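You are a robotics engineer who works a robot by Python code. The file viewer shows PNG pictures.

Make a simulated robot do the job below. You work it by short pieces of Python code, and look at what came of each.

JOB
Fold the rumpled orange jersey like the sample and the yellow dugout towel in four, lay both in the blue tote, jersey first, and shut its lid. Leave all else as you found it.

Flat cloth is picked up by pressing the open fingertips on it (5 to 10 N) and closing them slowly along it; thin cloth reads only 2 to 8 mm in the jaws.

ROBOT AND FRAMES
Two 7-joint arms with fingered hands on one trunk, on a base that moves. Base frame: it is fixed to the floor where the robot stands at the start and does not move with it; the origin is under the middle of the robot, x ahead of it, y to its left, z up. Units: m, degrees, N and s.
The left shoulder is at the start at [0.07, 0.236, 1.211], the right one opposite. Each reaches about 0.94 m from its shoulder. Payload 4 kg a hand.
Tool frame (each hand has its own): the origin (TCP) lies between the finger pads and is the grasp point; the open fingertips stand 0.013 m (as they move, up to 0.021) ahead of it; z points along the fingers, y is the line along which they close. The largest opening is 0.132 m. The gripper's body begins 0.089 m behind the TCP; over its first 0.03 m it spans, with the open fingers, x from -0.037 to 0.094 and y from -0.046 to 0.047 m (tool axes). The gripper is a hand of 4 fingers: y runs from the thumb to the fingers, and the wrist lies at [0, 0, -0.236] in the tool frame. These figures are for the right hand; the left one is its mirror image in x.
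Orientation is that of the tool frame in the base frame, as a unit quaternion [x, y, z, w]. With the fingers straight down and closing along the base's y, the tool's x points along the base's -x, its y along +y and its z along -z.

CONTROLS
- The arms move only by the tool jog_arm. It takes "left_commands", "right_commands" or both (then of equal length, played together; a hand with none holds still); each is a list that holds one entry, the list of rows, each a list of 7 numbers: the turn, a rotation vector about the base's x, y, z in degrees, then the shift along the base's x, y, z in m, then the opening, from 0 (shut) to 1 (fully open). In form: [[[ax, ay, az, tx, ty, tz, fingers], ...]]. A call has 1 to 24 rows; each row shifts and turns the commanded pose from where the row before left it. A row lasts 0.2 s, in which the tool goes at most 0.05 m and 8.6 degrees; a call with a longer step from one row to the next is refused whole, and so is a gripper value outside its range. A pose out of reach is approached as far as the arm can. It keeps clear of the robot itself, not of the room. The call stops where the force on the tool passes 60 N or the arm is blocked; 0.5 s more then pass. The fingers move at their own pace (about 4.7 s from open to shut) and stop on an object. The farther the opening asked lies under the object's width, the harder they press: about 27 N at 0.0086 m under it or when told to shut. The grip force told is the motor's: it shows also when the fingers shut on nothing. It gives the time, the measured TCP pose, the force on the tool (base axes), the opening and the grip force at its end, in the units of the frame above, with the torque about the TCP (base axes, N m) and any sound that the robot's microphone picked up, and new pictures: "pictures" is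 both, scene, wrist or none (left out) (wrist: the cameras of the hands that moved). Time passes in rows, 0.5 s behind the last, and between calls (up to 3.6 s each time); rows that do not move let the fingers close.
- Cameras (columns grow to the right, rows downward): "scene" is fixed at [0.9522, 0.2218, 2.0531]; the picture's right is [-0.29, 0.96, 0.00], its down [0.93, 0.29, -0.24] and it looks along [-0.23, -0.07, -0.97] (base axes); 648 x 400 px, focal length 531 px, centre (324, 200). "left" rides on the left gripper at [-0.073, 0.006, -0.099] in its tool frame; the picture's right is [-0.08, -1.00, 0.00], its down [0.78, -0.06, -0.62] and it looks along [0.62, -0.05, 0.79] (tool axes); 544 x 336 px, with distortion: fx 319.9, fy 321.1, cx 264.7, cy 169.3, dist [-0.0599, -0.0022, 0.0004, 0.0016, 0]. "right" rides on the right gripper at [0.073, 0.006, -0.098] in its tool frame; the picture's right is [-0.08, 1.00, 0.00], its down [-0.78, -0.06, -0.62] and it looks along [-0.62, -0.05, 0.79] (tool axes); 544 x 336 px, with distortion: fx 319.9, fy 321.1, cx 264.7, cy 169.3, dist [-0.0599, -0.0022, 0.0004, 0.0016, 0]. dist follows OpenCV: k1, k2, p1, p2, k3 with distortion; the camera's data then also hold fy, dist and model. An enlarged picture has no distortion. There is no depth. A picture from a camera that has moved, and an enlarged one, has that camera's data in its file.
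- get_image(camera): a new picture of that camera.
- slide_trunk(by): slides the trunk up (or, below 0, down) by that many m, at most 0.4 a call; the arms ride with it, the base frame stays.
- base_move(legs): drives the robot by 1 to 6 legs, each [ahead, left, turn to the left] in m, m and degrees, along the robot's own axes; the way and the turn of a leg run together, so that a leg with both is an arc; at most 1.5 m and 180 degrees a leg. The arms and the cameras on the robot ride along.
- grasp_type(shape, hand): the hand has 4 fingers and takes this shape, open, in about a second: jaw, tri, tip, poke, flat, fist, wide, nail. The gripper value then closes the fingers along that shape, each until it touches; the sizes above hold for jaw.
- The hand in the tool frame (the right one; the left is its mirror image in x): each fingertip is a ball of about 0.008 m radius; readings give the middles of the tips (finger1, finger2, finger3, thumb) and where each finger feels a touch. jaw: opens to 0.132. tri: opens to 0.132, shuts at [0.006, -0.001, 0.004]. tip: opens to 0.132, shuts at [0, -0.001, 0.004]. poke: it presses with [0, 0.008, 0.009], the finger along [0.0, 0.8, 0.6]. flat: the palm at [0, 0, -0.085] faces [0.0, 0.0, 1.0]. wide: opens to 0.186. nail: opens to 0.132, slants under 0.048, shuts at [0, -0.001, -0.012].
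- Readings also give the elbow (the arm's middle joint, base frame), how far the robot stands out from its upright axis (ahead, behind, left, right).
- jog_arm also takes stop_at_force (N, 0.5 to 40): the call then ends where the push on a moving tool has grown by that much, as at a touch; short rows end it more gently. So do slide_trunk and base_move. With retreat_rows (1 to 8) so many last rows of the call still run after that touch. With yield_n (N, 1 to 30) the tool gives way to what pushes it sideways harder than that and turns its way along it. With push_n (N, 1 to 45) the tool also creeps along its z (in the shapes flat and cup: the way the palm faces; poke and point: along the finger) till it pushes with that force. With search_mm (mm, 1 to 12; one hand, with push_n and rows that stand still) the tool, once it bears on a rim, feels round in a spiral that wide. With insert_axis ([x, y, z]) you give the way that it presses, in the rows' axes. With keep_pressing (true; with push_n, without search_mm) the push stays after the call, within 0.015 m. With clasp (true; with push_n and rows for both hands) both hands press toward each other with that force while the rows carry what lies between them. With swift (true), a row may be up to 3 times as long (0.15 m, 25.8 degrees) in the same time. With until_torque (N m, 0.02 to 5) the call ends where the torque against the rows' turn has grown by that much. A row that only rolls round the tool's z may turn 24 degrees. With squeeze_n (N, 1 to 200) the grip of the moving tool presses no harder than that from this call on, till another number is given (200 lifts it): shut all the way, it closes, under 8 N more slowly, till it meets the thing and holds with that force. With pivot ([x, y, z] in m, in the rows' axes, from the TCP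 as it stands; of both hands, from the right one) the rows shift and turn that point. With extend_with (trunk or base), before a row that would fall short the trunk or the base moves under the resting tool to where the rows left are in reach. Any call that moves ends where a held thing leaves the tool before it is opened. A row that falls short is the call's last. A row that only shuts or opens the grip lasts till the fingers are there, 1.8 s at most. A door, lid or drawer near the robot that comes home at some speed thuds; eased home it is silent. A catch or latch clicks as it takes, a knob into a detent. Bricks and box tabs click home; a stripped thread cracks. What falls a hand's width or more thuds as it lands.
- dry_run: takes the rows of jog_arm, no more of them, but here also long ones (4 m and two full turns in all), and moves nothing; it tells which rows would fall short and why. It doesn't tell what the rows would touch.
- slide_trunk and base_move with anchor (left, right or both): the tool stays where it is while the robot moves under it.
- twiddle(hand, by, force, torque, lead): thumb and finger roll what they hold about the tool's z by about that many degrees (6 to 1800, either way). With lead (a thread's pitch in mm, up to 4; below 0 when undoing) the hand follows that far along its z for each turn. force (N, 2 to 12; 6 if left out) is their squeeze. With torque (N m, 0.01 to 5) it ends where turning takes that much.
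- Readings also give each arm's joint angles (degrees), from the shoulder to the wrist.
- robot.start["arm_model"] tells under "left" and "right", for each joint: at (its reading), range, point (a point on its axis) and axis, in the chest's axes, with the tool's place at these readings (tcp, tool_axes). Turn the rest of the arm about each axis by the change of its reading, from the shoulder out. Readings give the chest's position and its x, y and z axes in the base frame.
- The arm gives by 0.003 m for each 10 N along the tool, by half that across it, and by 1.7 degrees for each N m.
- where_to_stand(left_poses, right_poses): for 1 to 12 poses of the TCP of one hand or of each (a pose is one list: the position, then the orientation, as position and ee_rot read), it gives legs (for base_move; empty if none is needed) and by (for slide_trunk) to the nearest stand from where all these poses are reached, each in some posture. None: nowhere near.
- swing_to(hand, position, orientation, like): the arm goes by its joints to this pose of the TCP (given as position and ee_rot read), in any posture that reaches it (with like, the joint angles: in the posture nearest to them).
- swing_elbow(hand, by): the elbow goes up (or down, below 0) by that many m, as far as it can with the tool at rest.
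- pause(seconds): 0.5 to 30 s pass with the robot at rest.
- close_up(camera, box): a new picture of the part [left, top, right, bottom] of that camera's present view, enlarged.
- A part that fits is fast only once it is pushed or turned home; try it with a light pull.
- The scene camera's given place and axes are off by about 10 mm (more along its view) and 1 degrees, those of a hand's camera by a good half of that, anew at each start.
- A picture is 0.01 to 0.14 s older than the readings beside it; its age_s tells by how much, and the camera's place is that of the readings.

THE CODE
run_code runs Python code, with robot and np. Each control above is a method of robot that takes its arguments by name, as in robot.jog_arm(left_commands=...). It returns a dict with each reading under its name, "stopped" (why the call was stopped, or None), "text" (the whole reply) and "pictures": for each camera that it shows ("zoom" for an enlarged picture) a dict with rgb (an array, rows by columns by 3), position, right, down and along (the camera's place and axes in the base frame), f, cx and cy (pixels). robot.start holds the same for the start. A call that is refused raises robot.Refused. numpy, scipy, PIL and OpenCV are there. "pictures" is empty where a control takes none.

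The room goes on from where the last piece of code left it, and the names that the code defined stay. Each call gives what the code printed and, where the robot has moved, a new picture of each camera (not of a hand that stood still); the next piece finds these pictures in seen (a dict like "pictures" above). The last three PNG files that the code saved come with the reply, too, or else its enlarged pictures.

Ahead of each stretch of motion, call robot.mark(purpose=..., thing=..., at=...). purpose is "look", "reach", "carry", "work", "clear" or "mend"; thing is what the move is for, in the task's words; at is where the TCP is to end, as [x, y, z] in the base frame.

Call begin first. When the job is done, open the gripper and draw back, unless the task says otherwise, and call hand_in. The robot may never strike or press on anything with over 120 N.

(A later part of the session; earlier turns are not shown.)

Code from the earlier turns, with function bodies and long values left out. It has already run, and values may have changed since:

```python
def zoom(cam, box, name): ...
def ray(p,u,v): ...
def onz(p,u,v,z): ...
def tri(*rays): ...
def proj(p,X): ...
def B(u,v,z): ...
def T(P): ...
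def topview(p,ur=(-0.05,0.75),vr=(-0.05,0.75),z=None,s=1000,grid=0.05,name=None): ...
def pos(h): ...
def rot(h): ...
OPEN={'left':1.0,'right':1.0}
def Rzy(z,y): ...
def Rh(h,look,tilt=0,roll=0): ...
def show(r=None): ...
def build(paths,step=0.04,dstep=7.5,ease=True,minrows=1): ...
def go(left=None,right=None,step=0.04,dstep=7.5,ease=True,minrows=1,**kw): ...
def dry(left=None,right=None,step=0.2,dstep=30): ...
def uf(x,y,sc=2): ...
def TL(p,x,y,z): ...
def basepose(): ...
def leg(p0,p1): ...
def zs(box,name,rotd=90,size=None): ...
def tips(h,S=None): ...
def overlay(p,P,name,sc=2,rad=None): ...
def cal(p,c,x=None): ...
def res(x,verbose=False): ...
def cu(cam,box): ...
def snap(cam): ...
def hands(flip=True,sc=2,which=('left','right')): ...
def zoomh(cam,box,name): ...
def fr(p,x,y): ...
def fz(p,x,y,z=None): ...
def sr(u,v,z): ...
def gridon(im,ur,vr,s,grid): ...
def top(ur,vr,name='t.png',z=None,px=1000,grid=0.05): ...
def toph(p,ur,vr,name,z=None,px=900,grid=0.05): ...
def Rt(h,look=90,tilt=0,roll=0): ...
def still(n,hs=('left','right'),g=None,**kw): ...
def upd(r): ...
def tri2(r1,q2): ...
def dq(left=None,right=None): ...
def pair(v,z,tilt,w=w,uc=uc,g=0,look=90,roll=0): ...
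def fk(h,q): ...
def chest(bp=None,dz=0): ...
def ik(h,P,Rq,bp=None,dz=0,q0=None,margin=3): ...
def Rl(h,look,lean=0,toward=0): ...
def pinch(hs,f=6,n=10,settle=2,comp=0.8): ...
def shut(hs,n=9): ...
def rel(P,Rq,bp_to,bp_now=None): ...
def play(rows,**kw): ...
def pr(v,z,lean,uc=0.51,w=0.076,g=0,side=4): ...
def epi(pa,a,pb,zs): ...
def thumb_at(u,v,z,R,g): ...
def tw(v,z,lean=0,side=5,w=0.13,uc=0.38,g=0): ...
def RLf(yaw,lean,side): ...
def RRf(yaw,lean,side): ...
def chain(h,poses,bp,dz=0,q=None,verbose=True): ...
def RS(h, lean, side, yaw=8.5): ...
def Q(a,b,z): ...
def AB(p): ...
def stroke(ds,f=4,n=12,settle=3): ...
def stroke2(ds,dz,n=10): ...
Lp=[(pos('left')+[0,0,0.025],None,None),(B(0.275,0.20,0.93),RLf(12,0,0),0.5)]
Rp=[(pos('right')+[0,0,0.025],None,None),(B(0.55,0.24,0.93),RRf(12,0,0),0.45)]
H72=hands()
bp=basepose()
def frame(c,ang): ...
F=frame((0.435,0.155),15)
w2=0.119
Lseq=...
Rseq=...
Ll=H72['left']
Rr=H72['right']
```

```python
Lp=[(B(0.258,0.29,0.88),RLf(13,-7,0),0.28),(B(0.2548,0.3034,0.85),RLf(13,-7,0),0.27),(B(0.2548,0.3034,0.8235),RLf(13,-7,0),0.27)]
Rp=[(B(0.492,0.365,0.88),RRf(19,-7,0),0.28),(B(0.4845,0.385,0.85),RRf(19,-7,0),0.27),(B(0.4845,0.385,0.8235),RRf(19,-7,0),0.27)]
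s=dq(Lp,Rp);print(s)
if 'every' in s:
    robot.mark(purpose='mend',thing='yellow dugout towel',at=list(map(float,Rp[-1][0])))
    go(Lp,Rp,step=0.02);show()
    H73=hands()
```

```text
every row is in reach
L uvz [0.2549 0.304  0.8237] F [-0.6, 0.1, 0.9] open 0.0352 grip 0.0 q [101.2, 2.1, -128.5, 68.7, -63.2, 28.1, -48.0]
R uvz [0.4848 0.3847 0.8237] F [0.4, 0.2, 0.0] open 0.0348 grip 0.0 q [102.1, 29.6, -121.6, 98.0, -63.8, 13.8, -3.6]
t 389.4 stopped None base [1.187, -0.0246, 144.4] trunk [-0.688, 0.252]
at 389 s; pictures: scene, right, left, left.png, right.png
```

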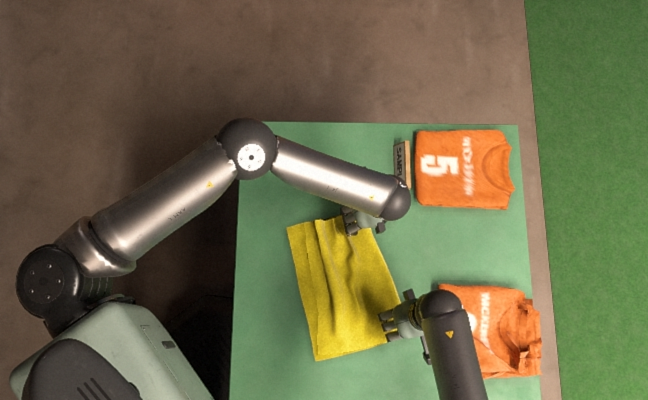

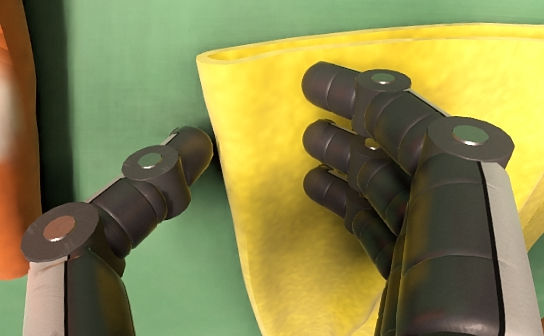

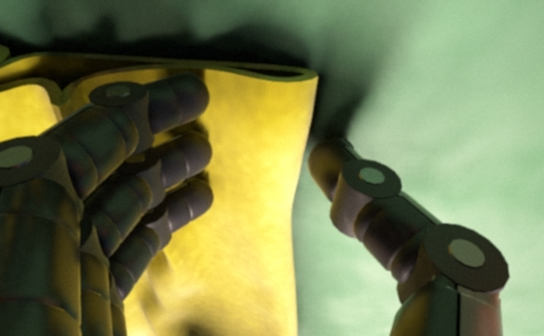

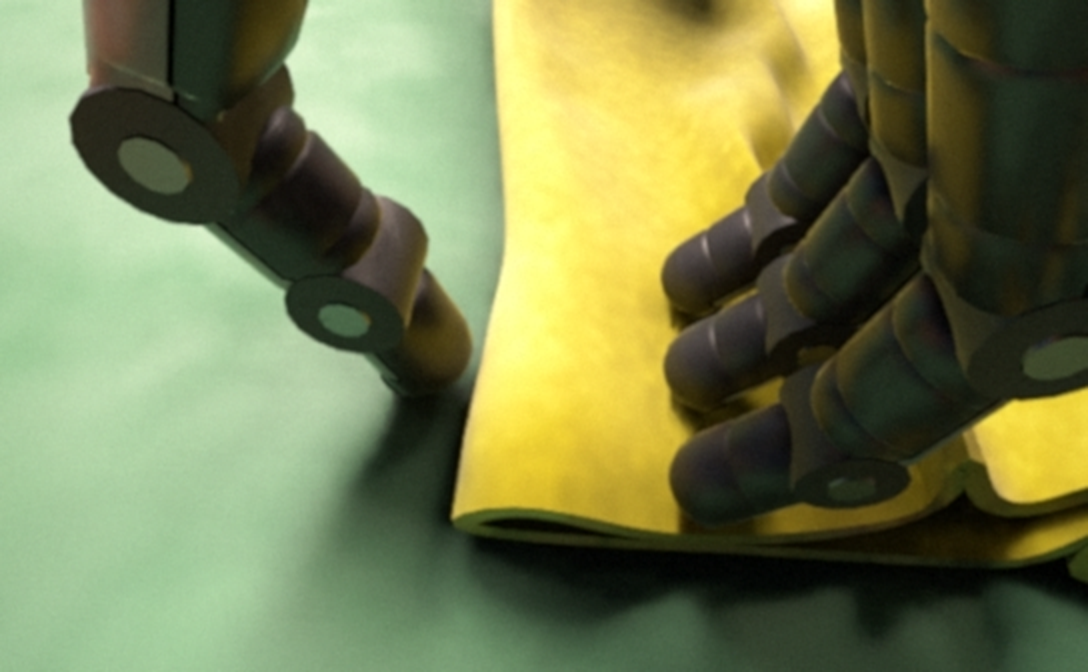

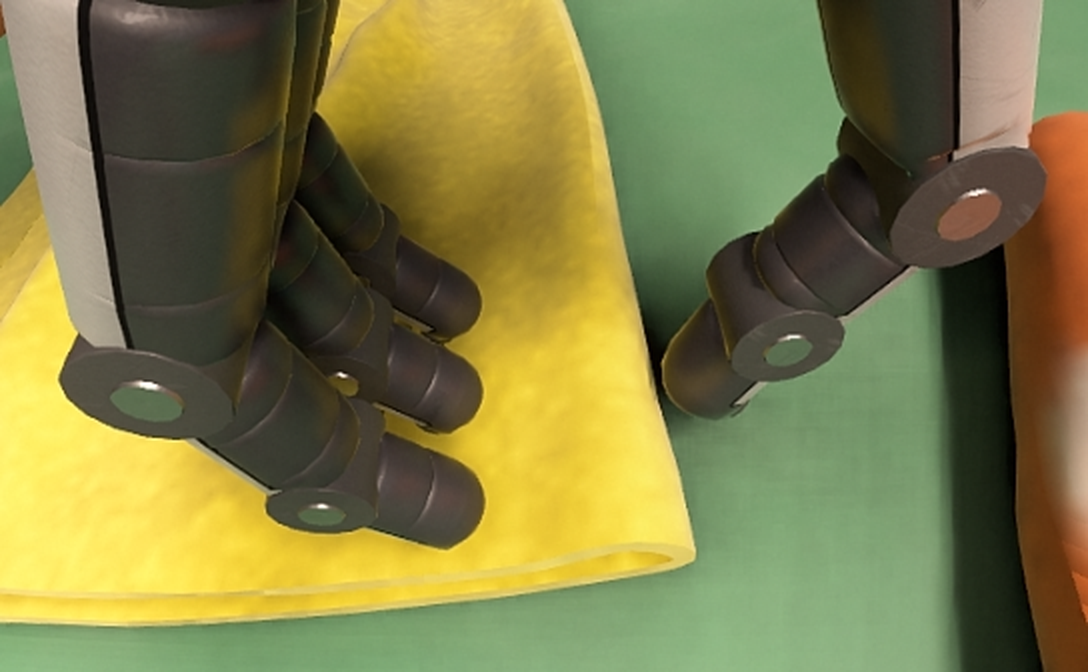

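```python
pinch(['left','right'],f=5,n=9,settle=3,comp=0.6)
H74=hands()
```

```text
L uvz [0.2582 0.2944 0.8222] F [-0.5, 2.3, 5.1] open 0.009 grip 27.3 q [101.4, 3.8, -127.7, 71.9, -62.9, 26.4, -46.7]
R uvz [0.4875 0.3744 0.8192] F [-1.2, 0.9, 5.7] open 0.0092 grip 26.9 q [101.4, 29.8, -121.2, 99.7, -63.6, 12.4, -2.2]
t 392.7 stopped None base [1.187, -0.0246, 144.4] trunk [-0.688, 0.252]
left [[-0.0228, 0.0051, 0.0016], [0.0009, 0.0158, 0.0046], [0.0232, 0.0084, 0.0029], [-0.0002, -0.0032, -0.001]] None
right [[0.0231, 0.0068, 0.0034], [0.0001, 0.0144, 0.0055], [-0.0225, 0.0074, 0.0029], [-0.0002, -0.0059, 0.0001]] None
at 393 s; pictures: scene, right, left, left.png, right.png
```

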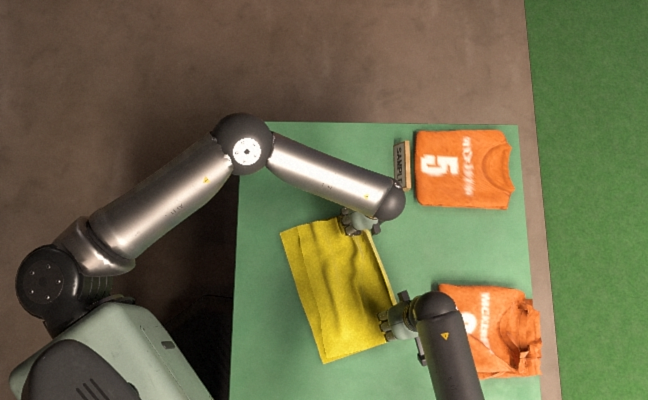

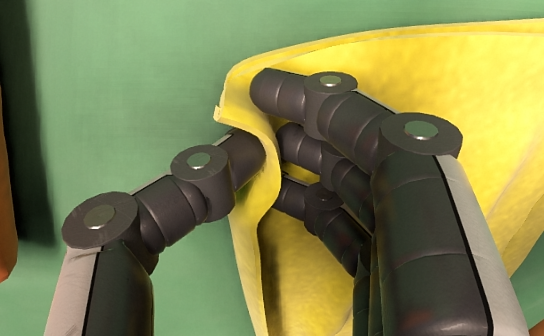

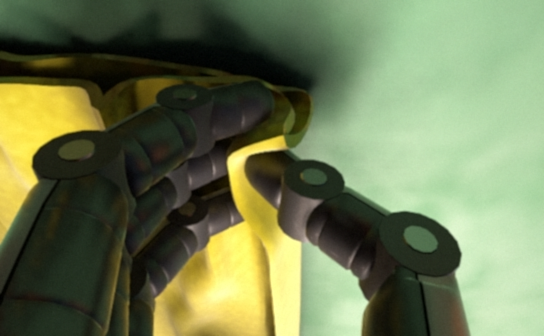

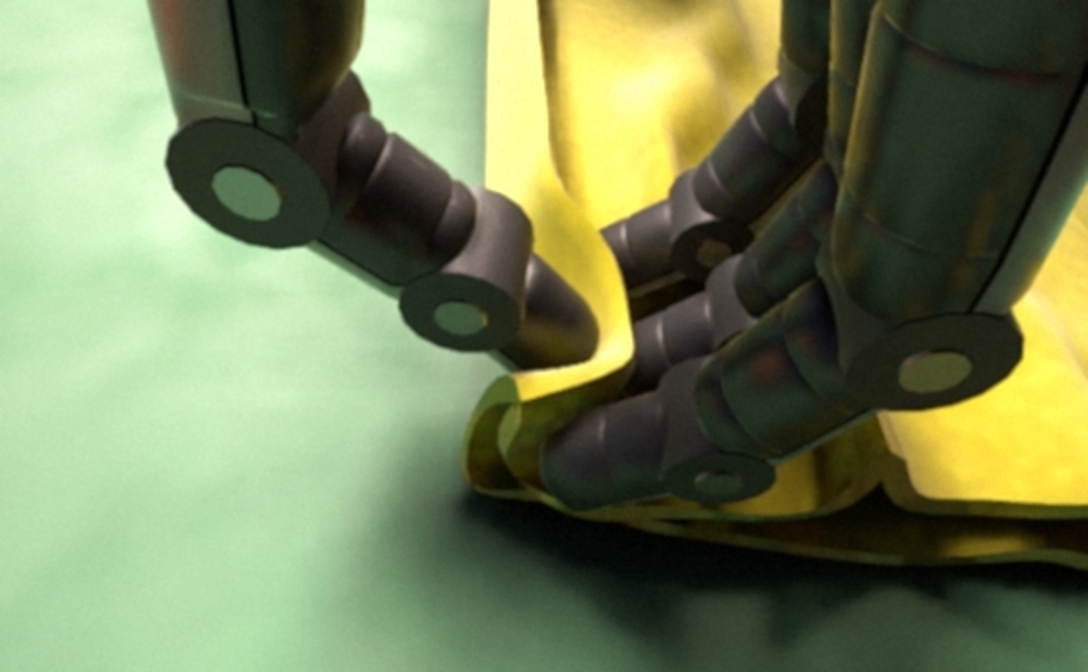

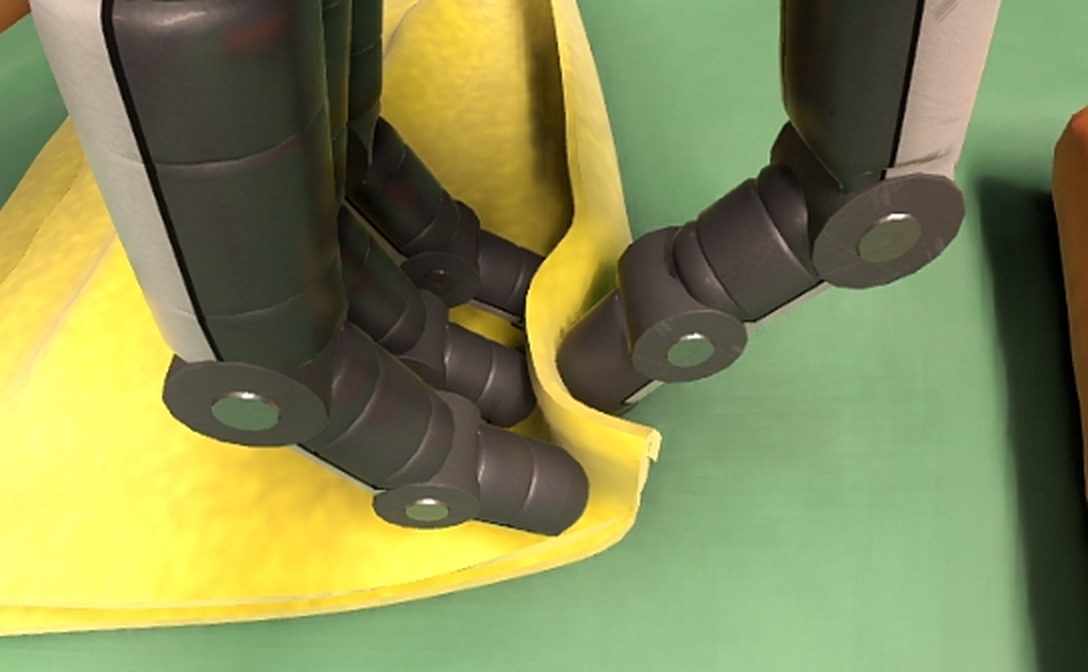

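```python
top((0.15,0.66),(0.05,0.55),'top.png',0.81,900,0.02)
z1=zoomh('left',[400,300,720,540],'zl.png')
z2=zoomh('right',[450,380,750,600],'zr.png')
```

```text
at 393 s; pictures: top.png, zl.png, zr.png
```

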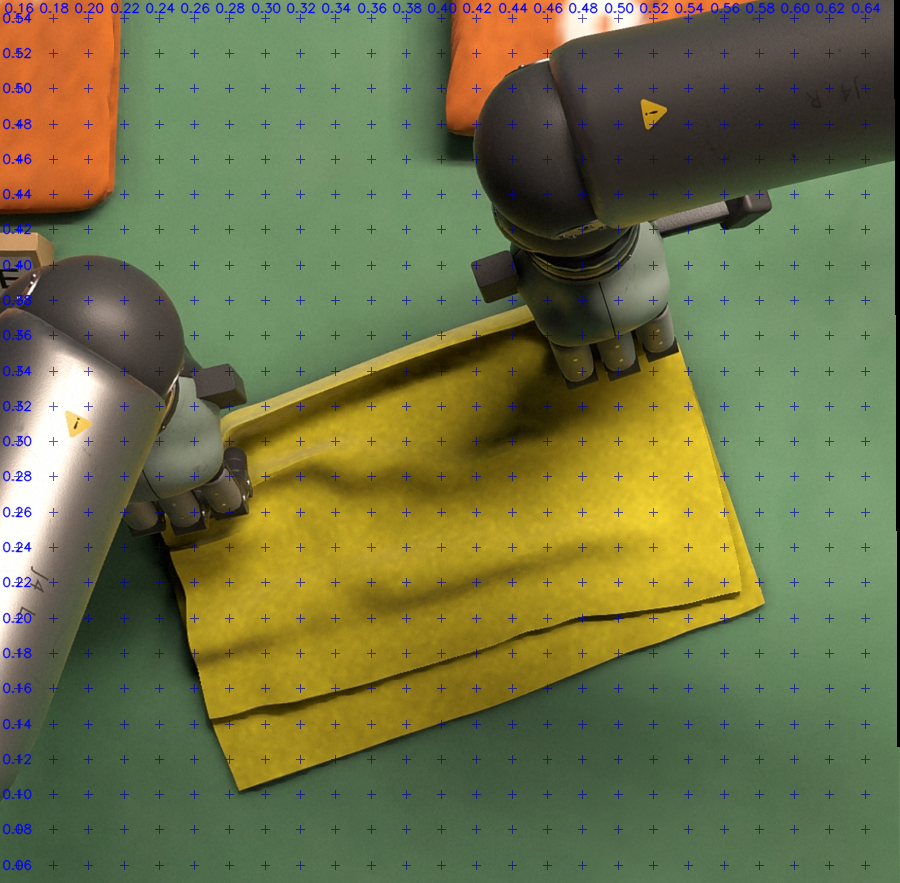

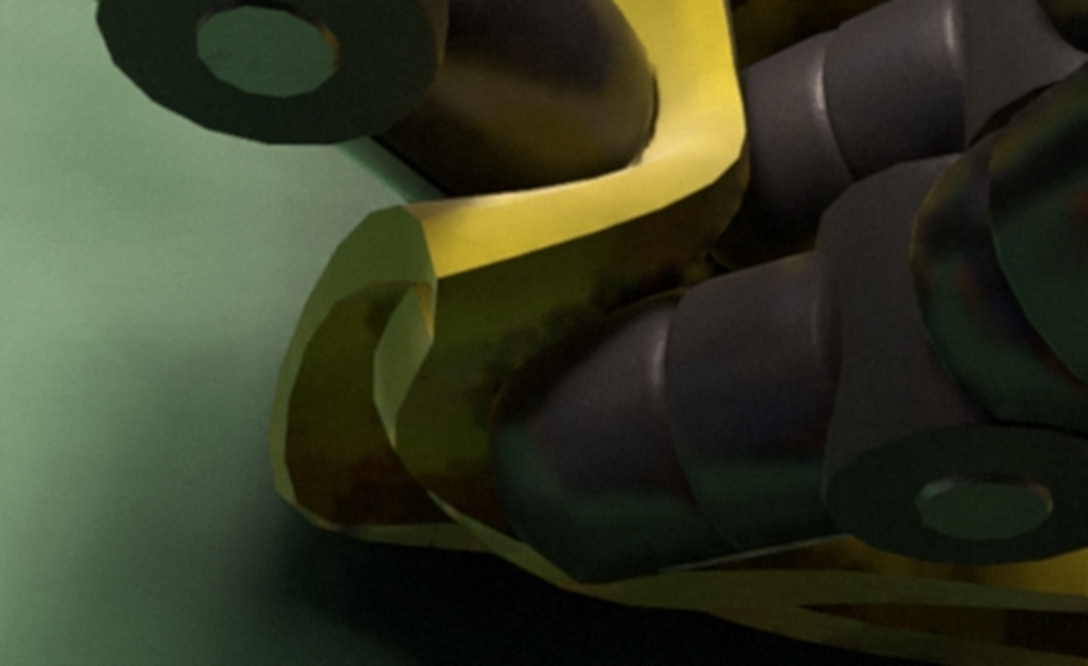

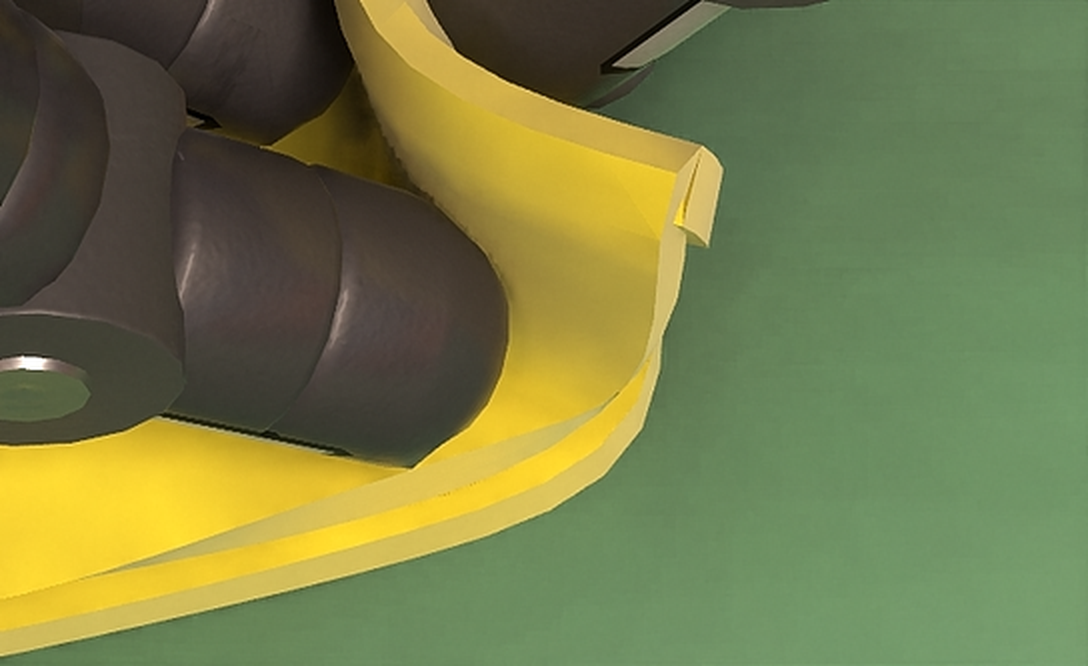

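```python
w2=0.121
F=frame((0.43,0.15),16)
Lp=[(F(-w2,0.165,0.875),RLf(15,-9,1),0),(F(-w2,0.08,0.98),RLf(16,-12,3),0),(F(-w2,0.01,1.06),RLf(16,-15,4),0)]
Rp=[(F(w2,0.175,0.875),RRf(18,-9,1),0),(F(w2,0.085,0.98),RRf(16,-12,3),0),(F(w2,0.01,1.06),RRf(16,-15,4),0)]
print(T(Lp[0][0]),T(Rp[0][0]))
s=dq(Lp,Rp);print(s)
if 'every' in s:
    robot.mark(purpose='mend',thing='yellow dugout towel',at=list(map(float,Rp[-1][0])))
    go(Lp,Rp,step=0.025);show()
    H75=hands()
    top((0.15,0.66),(0.0,0.5),'top.png',0.81,900,0.02)
```

```text
[0.26820717 0.27525606 0.875     ] [0.49807613 0.35157292 0.875     ]
every row is in reach
L uvz [0.3102 0.1251 1.0577] F [1.4, 1.4, -0.4] open 0.008 grip 27.5 q [135.9, 24.7, -121.2, 112.9, -70.1, 48.9, -30.8]
R uvz [0.5446 0.1926 1.0581] F [-1.3, -0.5, -0.6] open 0.0068 grip 27.0 q [123.1, 40.2, -94.6, 134.4, -70.6, 40.4, 34.9]
t 396.0 stopped None base [1.1871, -0.0246, 144.4] trunk [-0.688, 0.252]
at 399 s; pictures: scene, right, left, left.png, right.png, top.png
```

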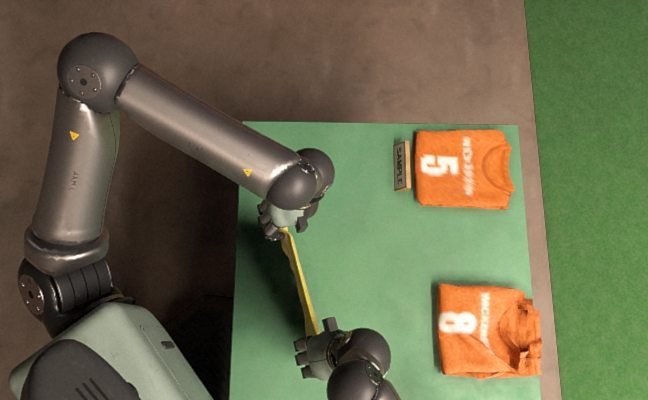

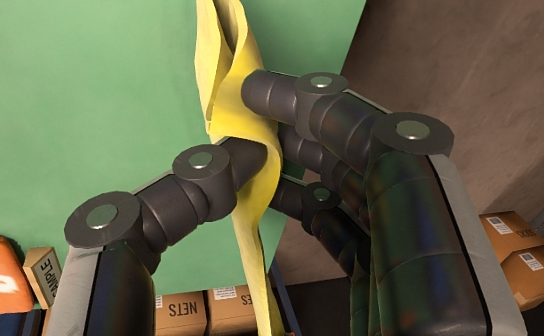

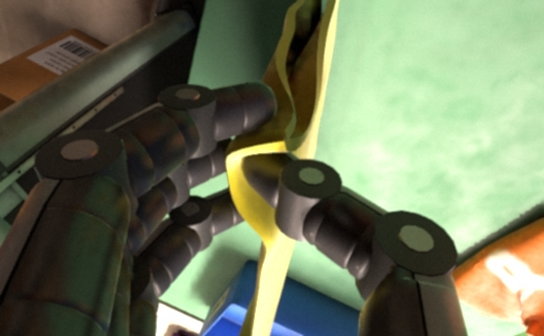

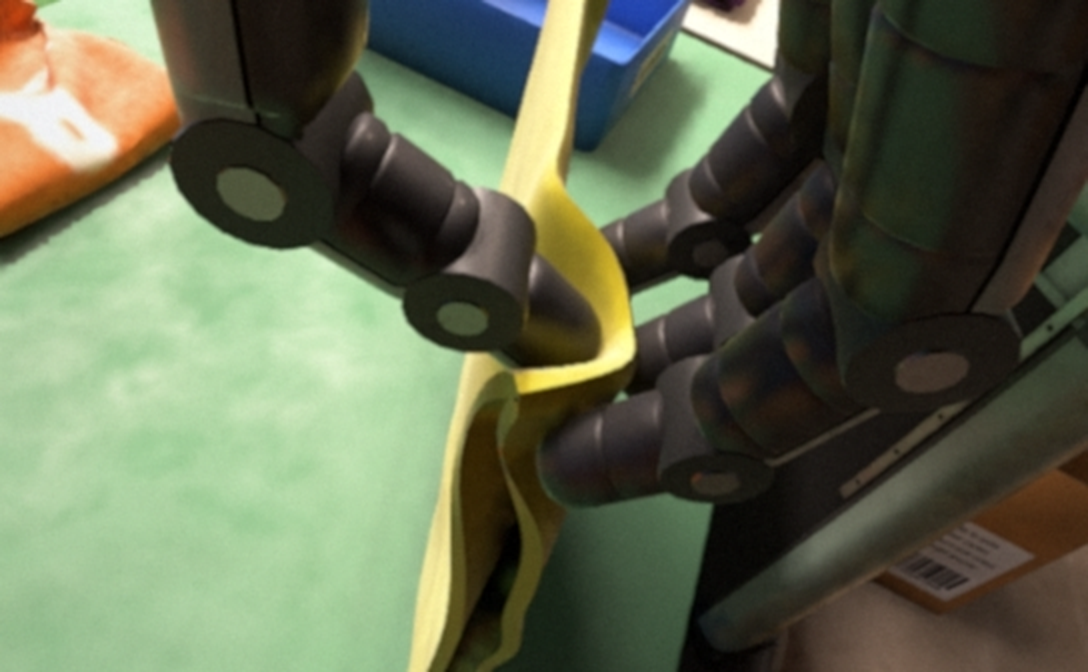

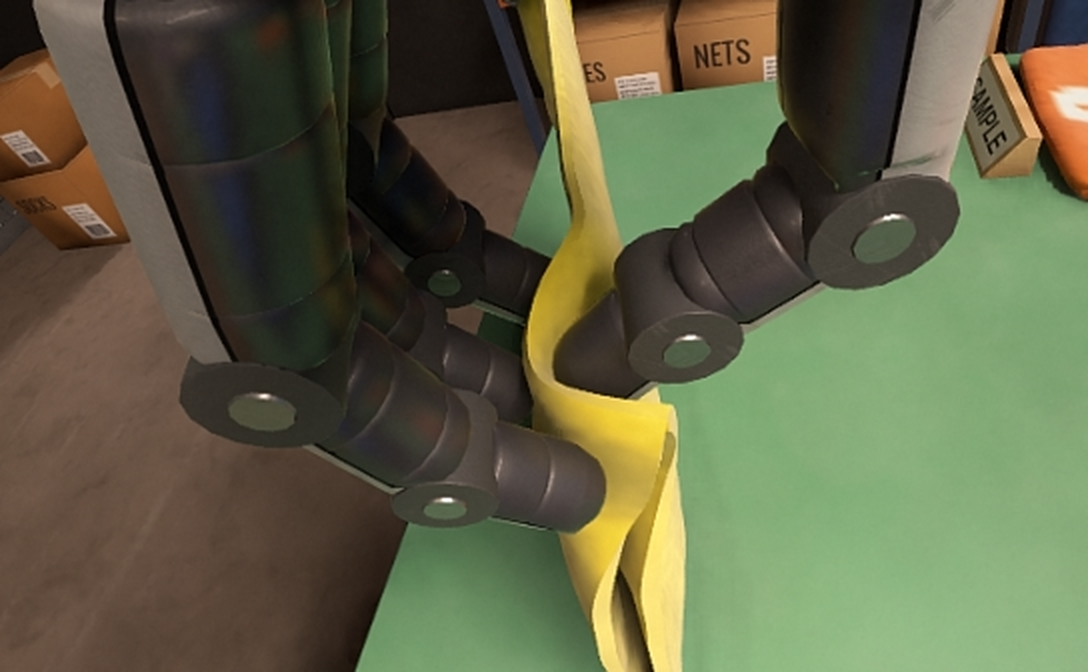

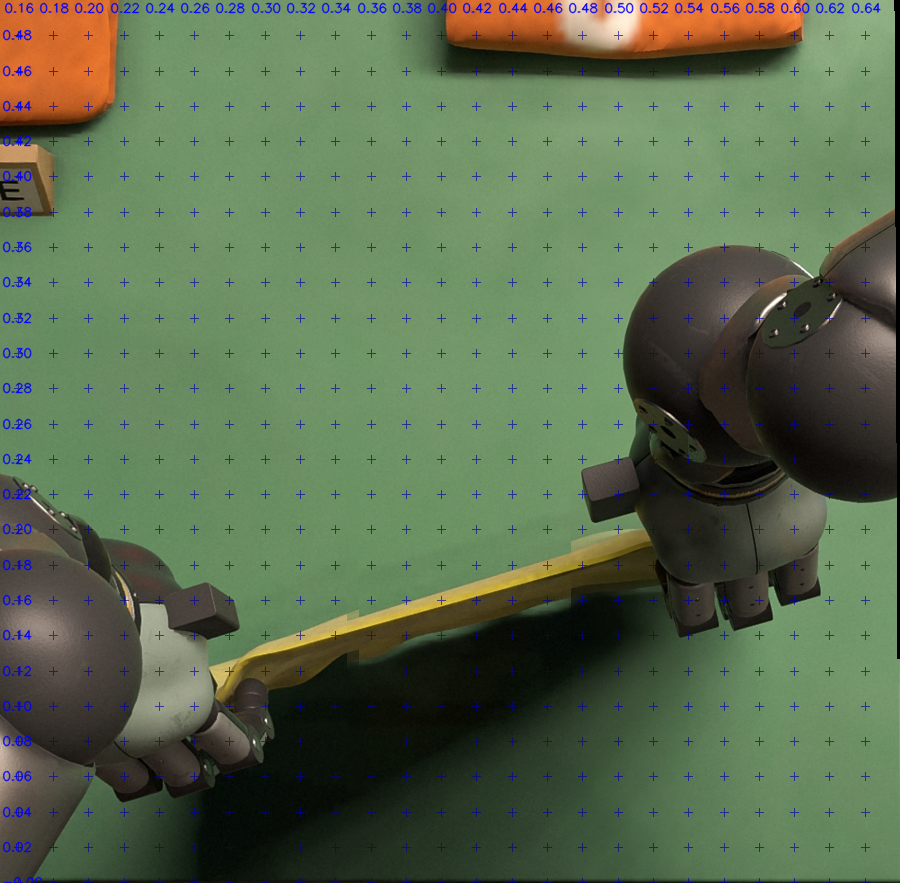

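```python
H76=hands()
top((0.15,0.66),(0.0,0.5),'top.png',0.81,900,0.02)
```

```text
at 400 s; pictures: left.png, right.png, top.png
```

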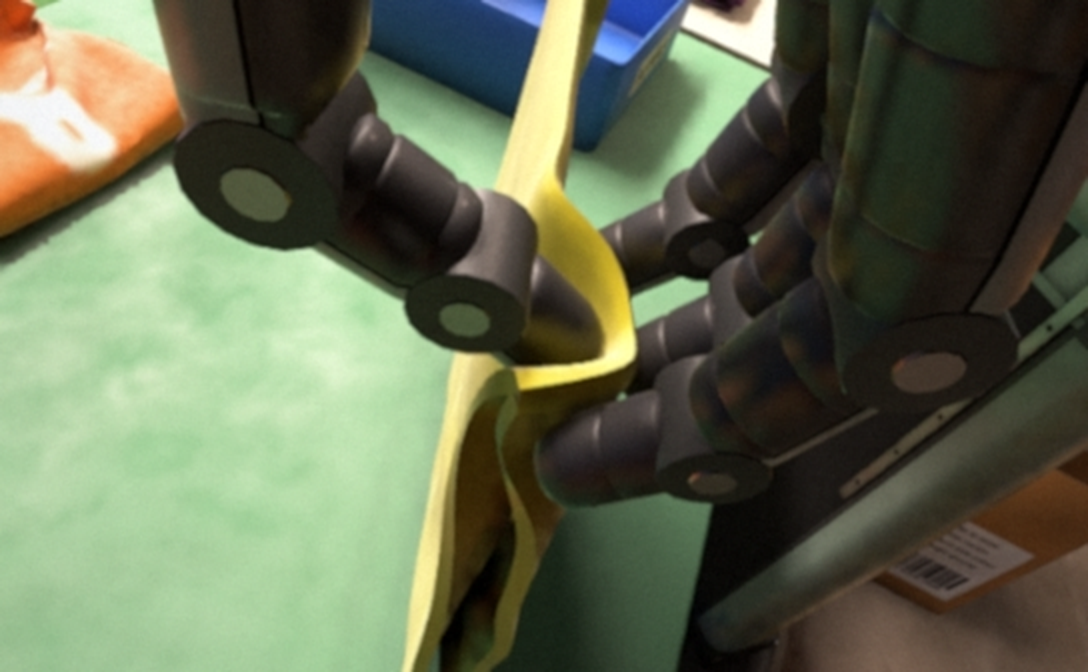

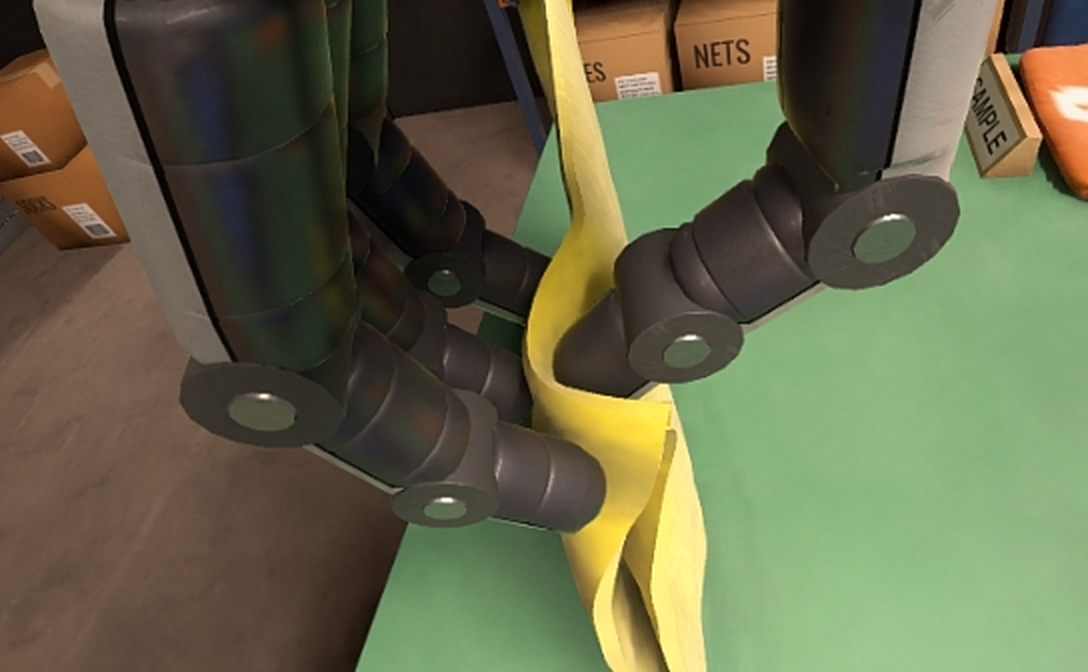

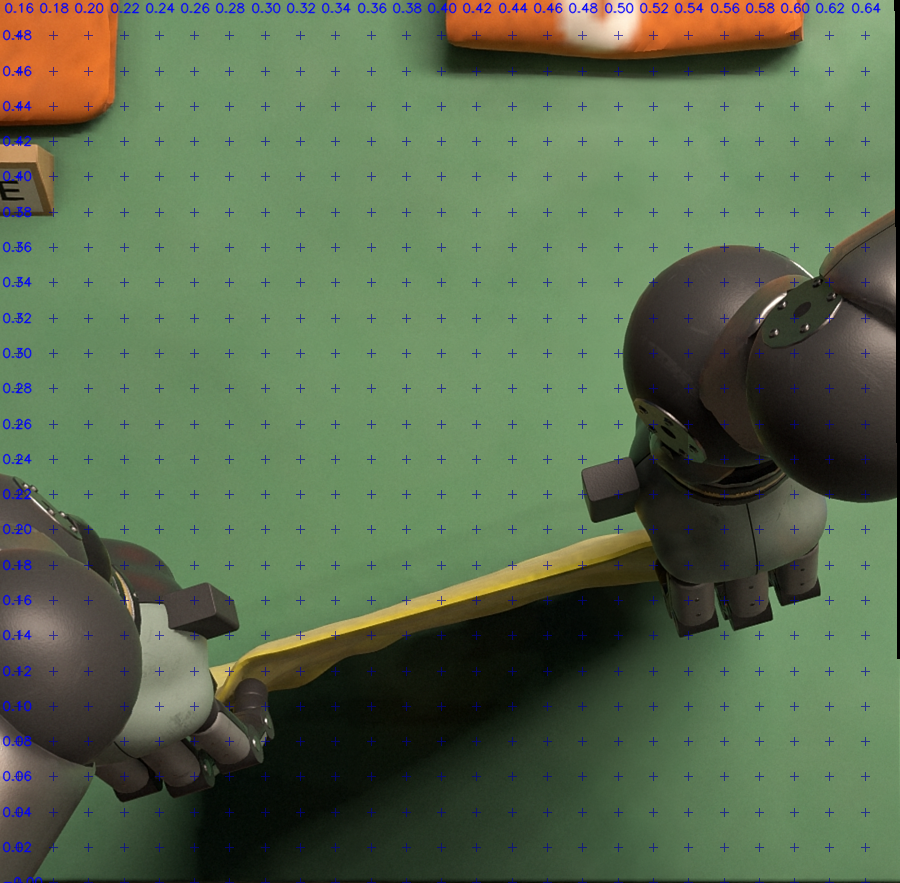

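```python
w2=0.120
F=frame((0.435,0.12),14)
wp=[(0.01,1.045,-16,4),(0.06,1.008,-16,4),(0.14,0.935,-15,3),(0.21,0.868,-15,2),(0.238,0.832,-15,1)]
Lp=[(F(-w2,b,z),RLf(14,l,s_),0) for b,z,l,s_ in wp]
Rp=[(F(w2,b,z),RRf(14,l,s_),0) for b,z,l,s_ in wp]
s=dq(Lp,Rp);print(s)
if 'every' in s:
    robot.mark(purpose='mend',thing='yellow dugout towel',at=list(map(float,Rp[-1][0])))
    go(Lp,Rp,step=0.02);show()
    H77=hands()
    top((0.15,0.66),(0.0,0.5),'top.png',0.81,900,0.02)
```

```text
every row is in reach
L uvz [0.2626 0.3232 0.8325] F [0.5, 0.5, 2.7] open 0.006 grip 26.9 q [98.8, -12.4, -142.8, 47.0, -65.3, 52.0, -54.6]
R uvz [0.494  0.3797 0.8317] F [-0.5, -0.3, 0.0] open 0.0068 grip 27.7 q [100.6, 32.1, -119.5, 94.2, -65.6, 22.2, -4.3]
t 403.9 stopped None base [1.1871, -0.0246, 144.4] trunk [-0.688, 0.252]
at 404 s; pictures: scene, right, left, left.png, right.png, top.png
```

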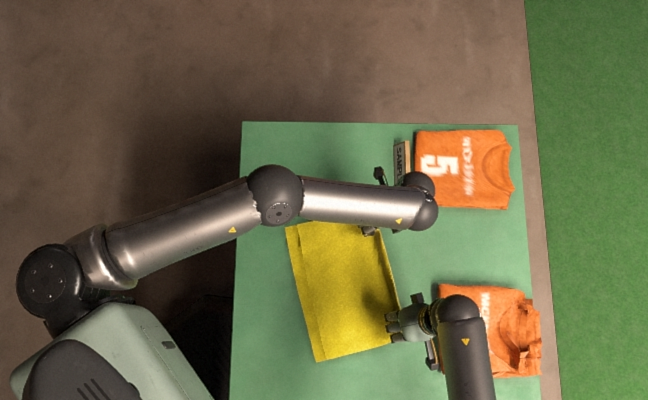

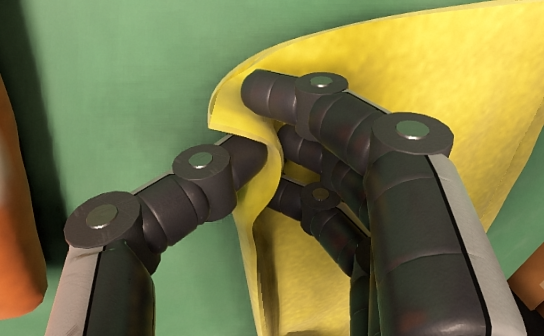

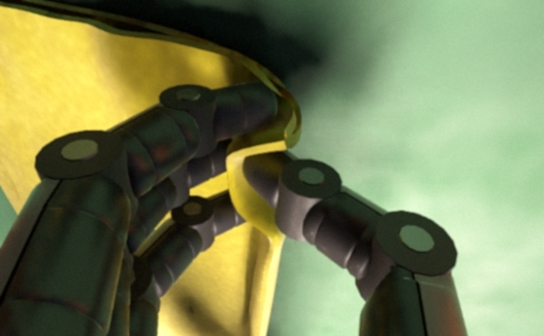

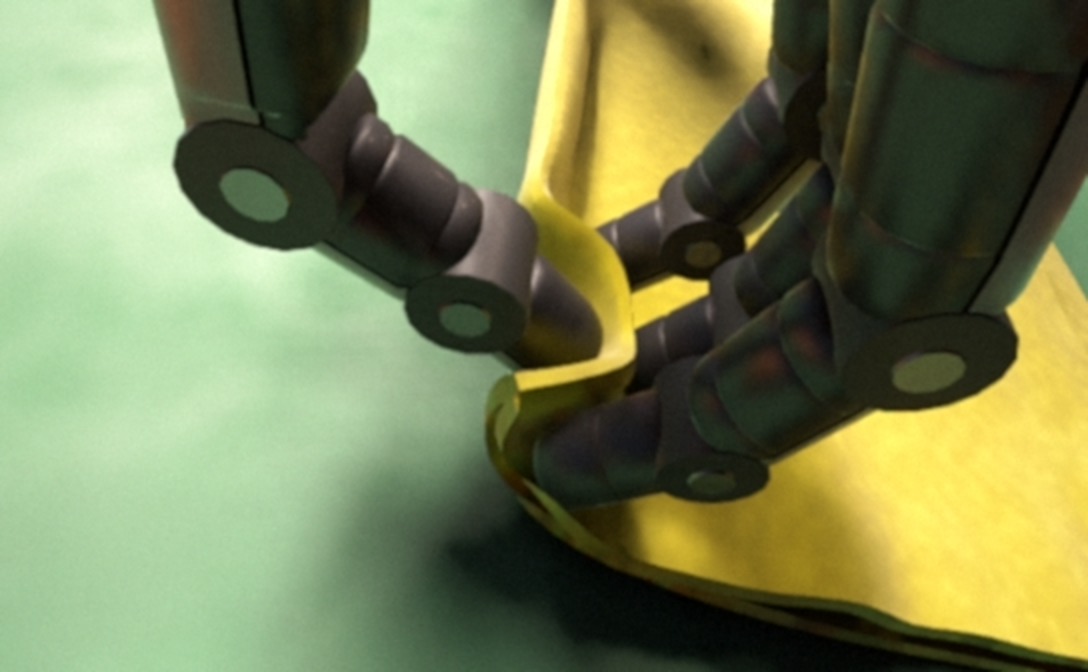

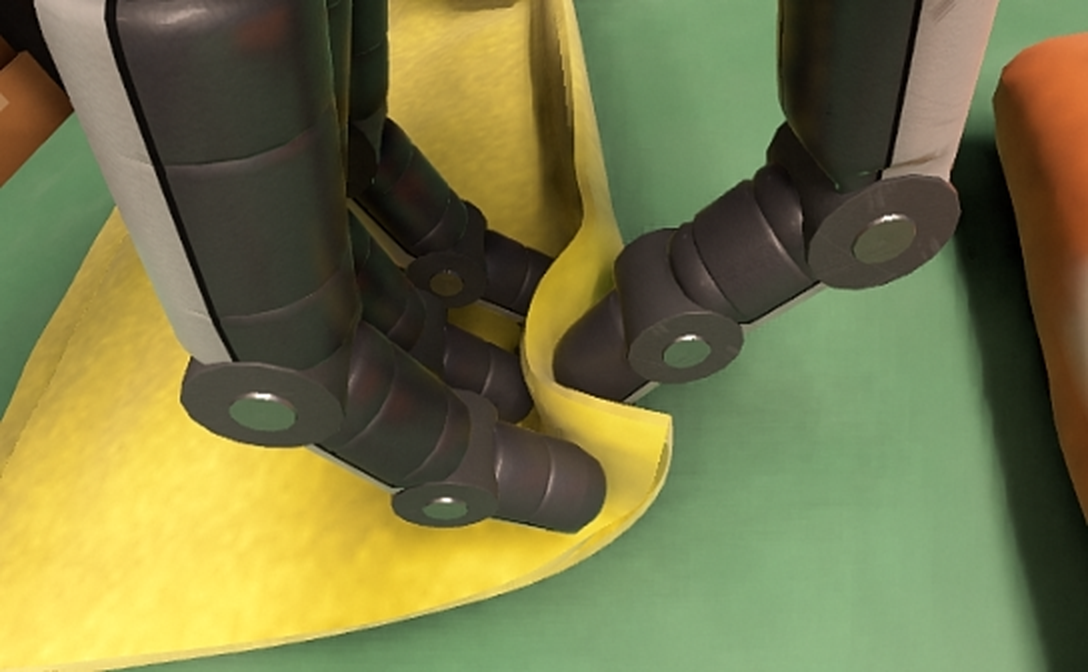

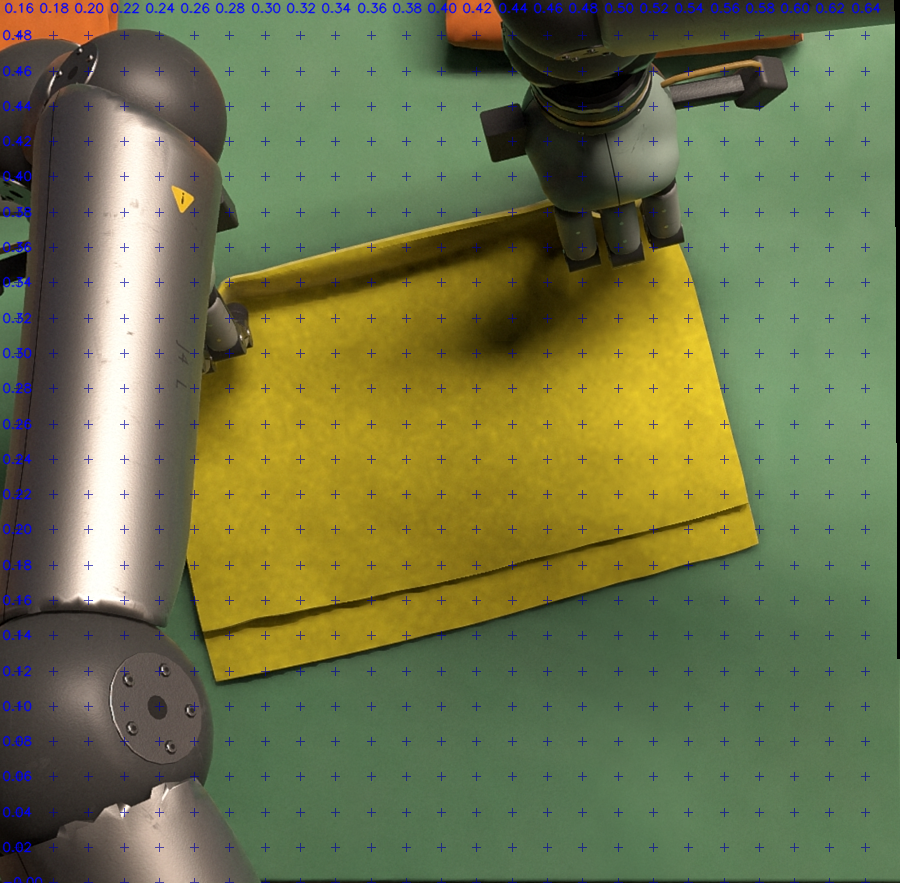

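```python
robot.mark(purpose='clear',thing='yellow dugout towel',at=list(map(float,F(w2,0.255,0.835))))
go([(F(-w2,0.252,0.836),RLf(14,-10,1),0.27)],[(F(w2,0.254,0.834),RRf(14,-12,1),0.27)],minrows=8,ease=False);show()
H78=hands()
```

```text
L uvz [0.2566 0.3328 0.8341] F [-0.2, 0.4, 0.3] open 0.0338 grip 0.1 q [99.1, -6.2, -132.6, 52.6, -66.7, 39.6, -54.4]
R uvz [0.4905 0.3961 0.8343] F [0.2, 0.2, -0.1] open 0.0348 grip 0.0 q [102.1, 31.2, -121.2, 93.3, -64.9, 21.2, -4.5]
t 406.5 stopped None base [1.187, -0.0246, 144.4] trunk [-0.688, 0.252]
at 407 s; pictures: scene, right, left, left.png, right.png
```

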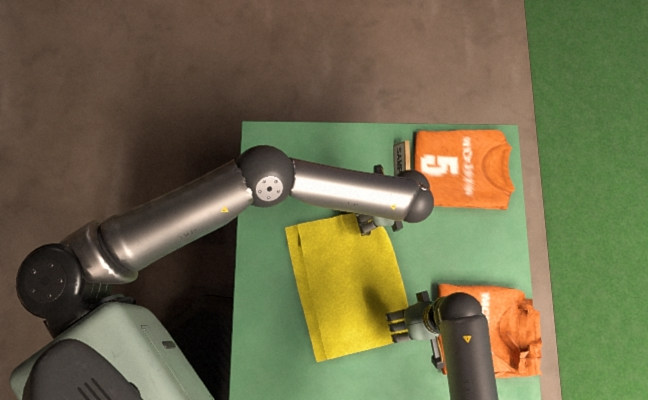

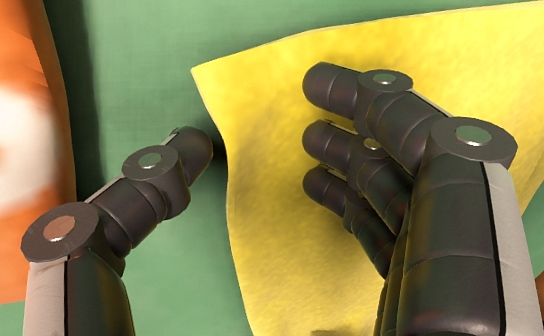

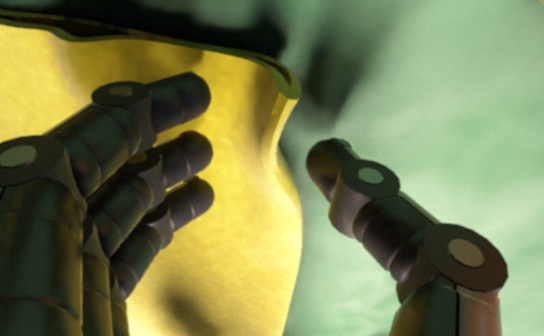

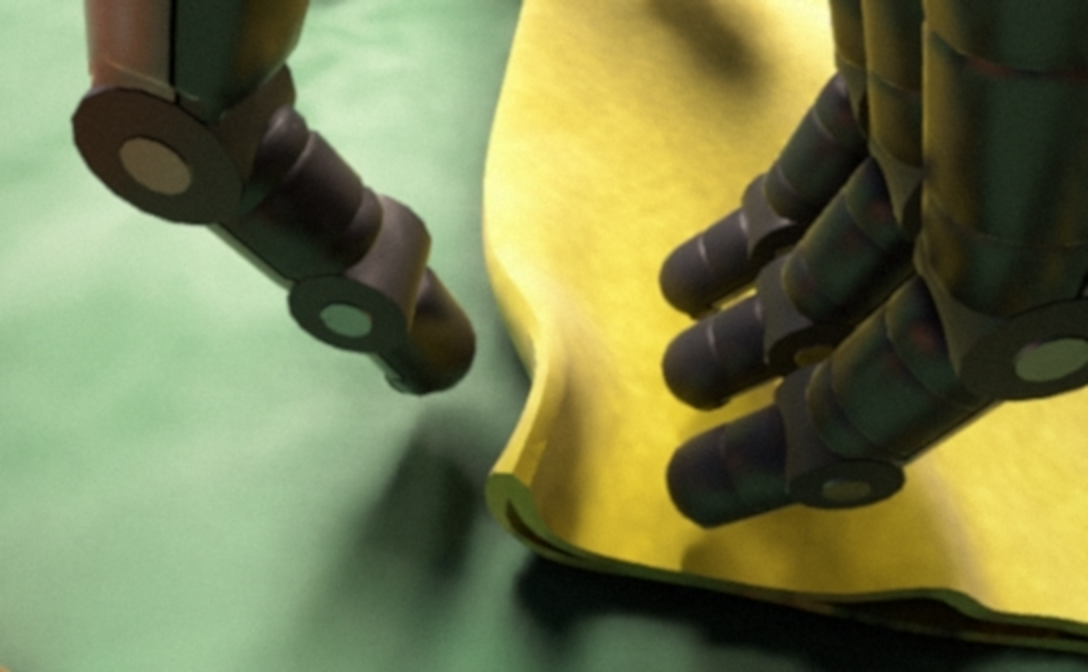

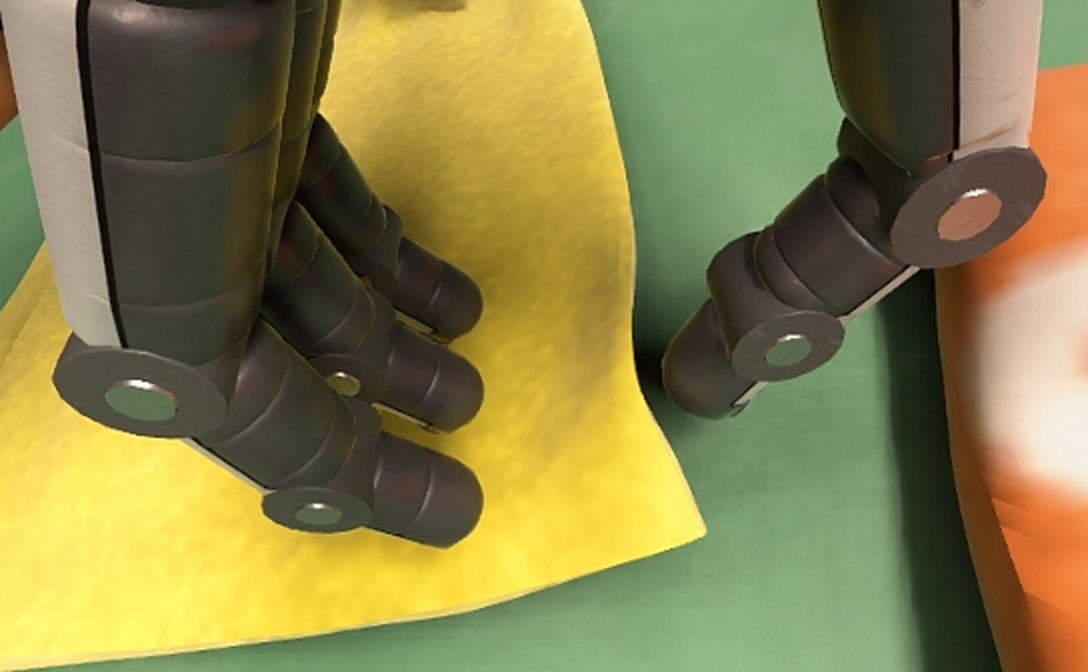

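```python
F2=frame((0.4187,0.1508),14.4)
Lp=[(pos('left')+[0,0,0.035],None,0.29),(B(0.32,0.245,0.915),RS('left',0,2,-32),0.34),(F2(0,0.053,0.875),RS('left',0,2,14.4),0.36)]
Rp=[(pos('right')+[0,0,0.035],None,0.29),(B(0.435,0.405,0.915),RS('right',0,2,-32),0.34),(F2(0,0.208,0.875),RS('right',0,2,14.4),0.36)]
s=dq(Lp,Rp);print(s)
if 'every' in s:
    robot.mark(purpose='reach',thing='yellow dugout towel',at=list(map(float,F2(0,0.208,0.822))))
    go(Lp,Rp,step=0.03);show()
    H79=hands()
    top((0.15,0.66),(0.0,0.5),'top.png',0.81,900,0.02)
```

```text
every row is in reach
L uvz [0.405  0.2013 0.8751] F [-0.3, 0.2, 0.6] open 0.0454 grip 0.1 q [104.7, 12.1, -109.4, 115.5, -69.0, 4.1, 78.3]
R uvz [0.3665 0.3517 0.8744] F [0.2, -0.1, -0.1] open 0.0458 grip 0.1 q [111.4, 9.2, -127.4, 88.8, -55.7, 23.8, -76.7]
t 410.0 stopped None base [1.187, -0.0246, 144.4] trunk [-0.688, 0.252]
at 410 s; pictures: scene, right, left, left.png, right.png, top.png
```

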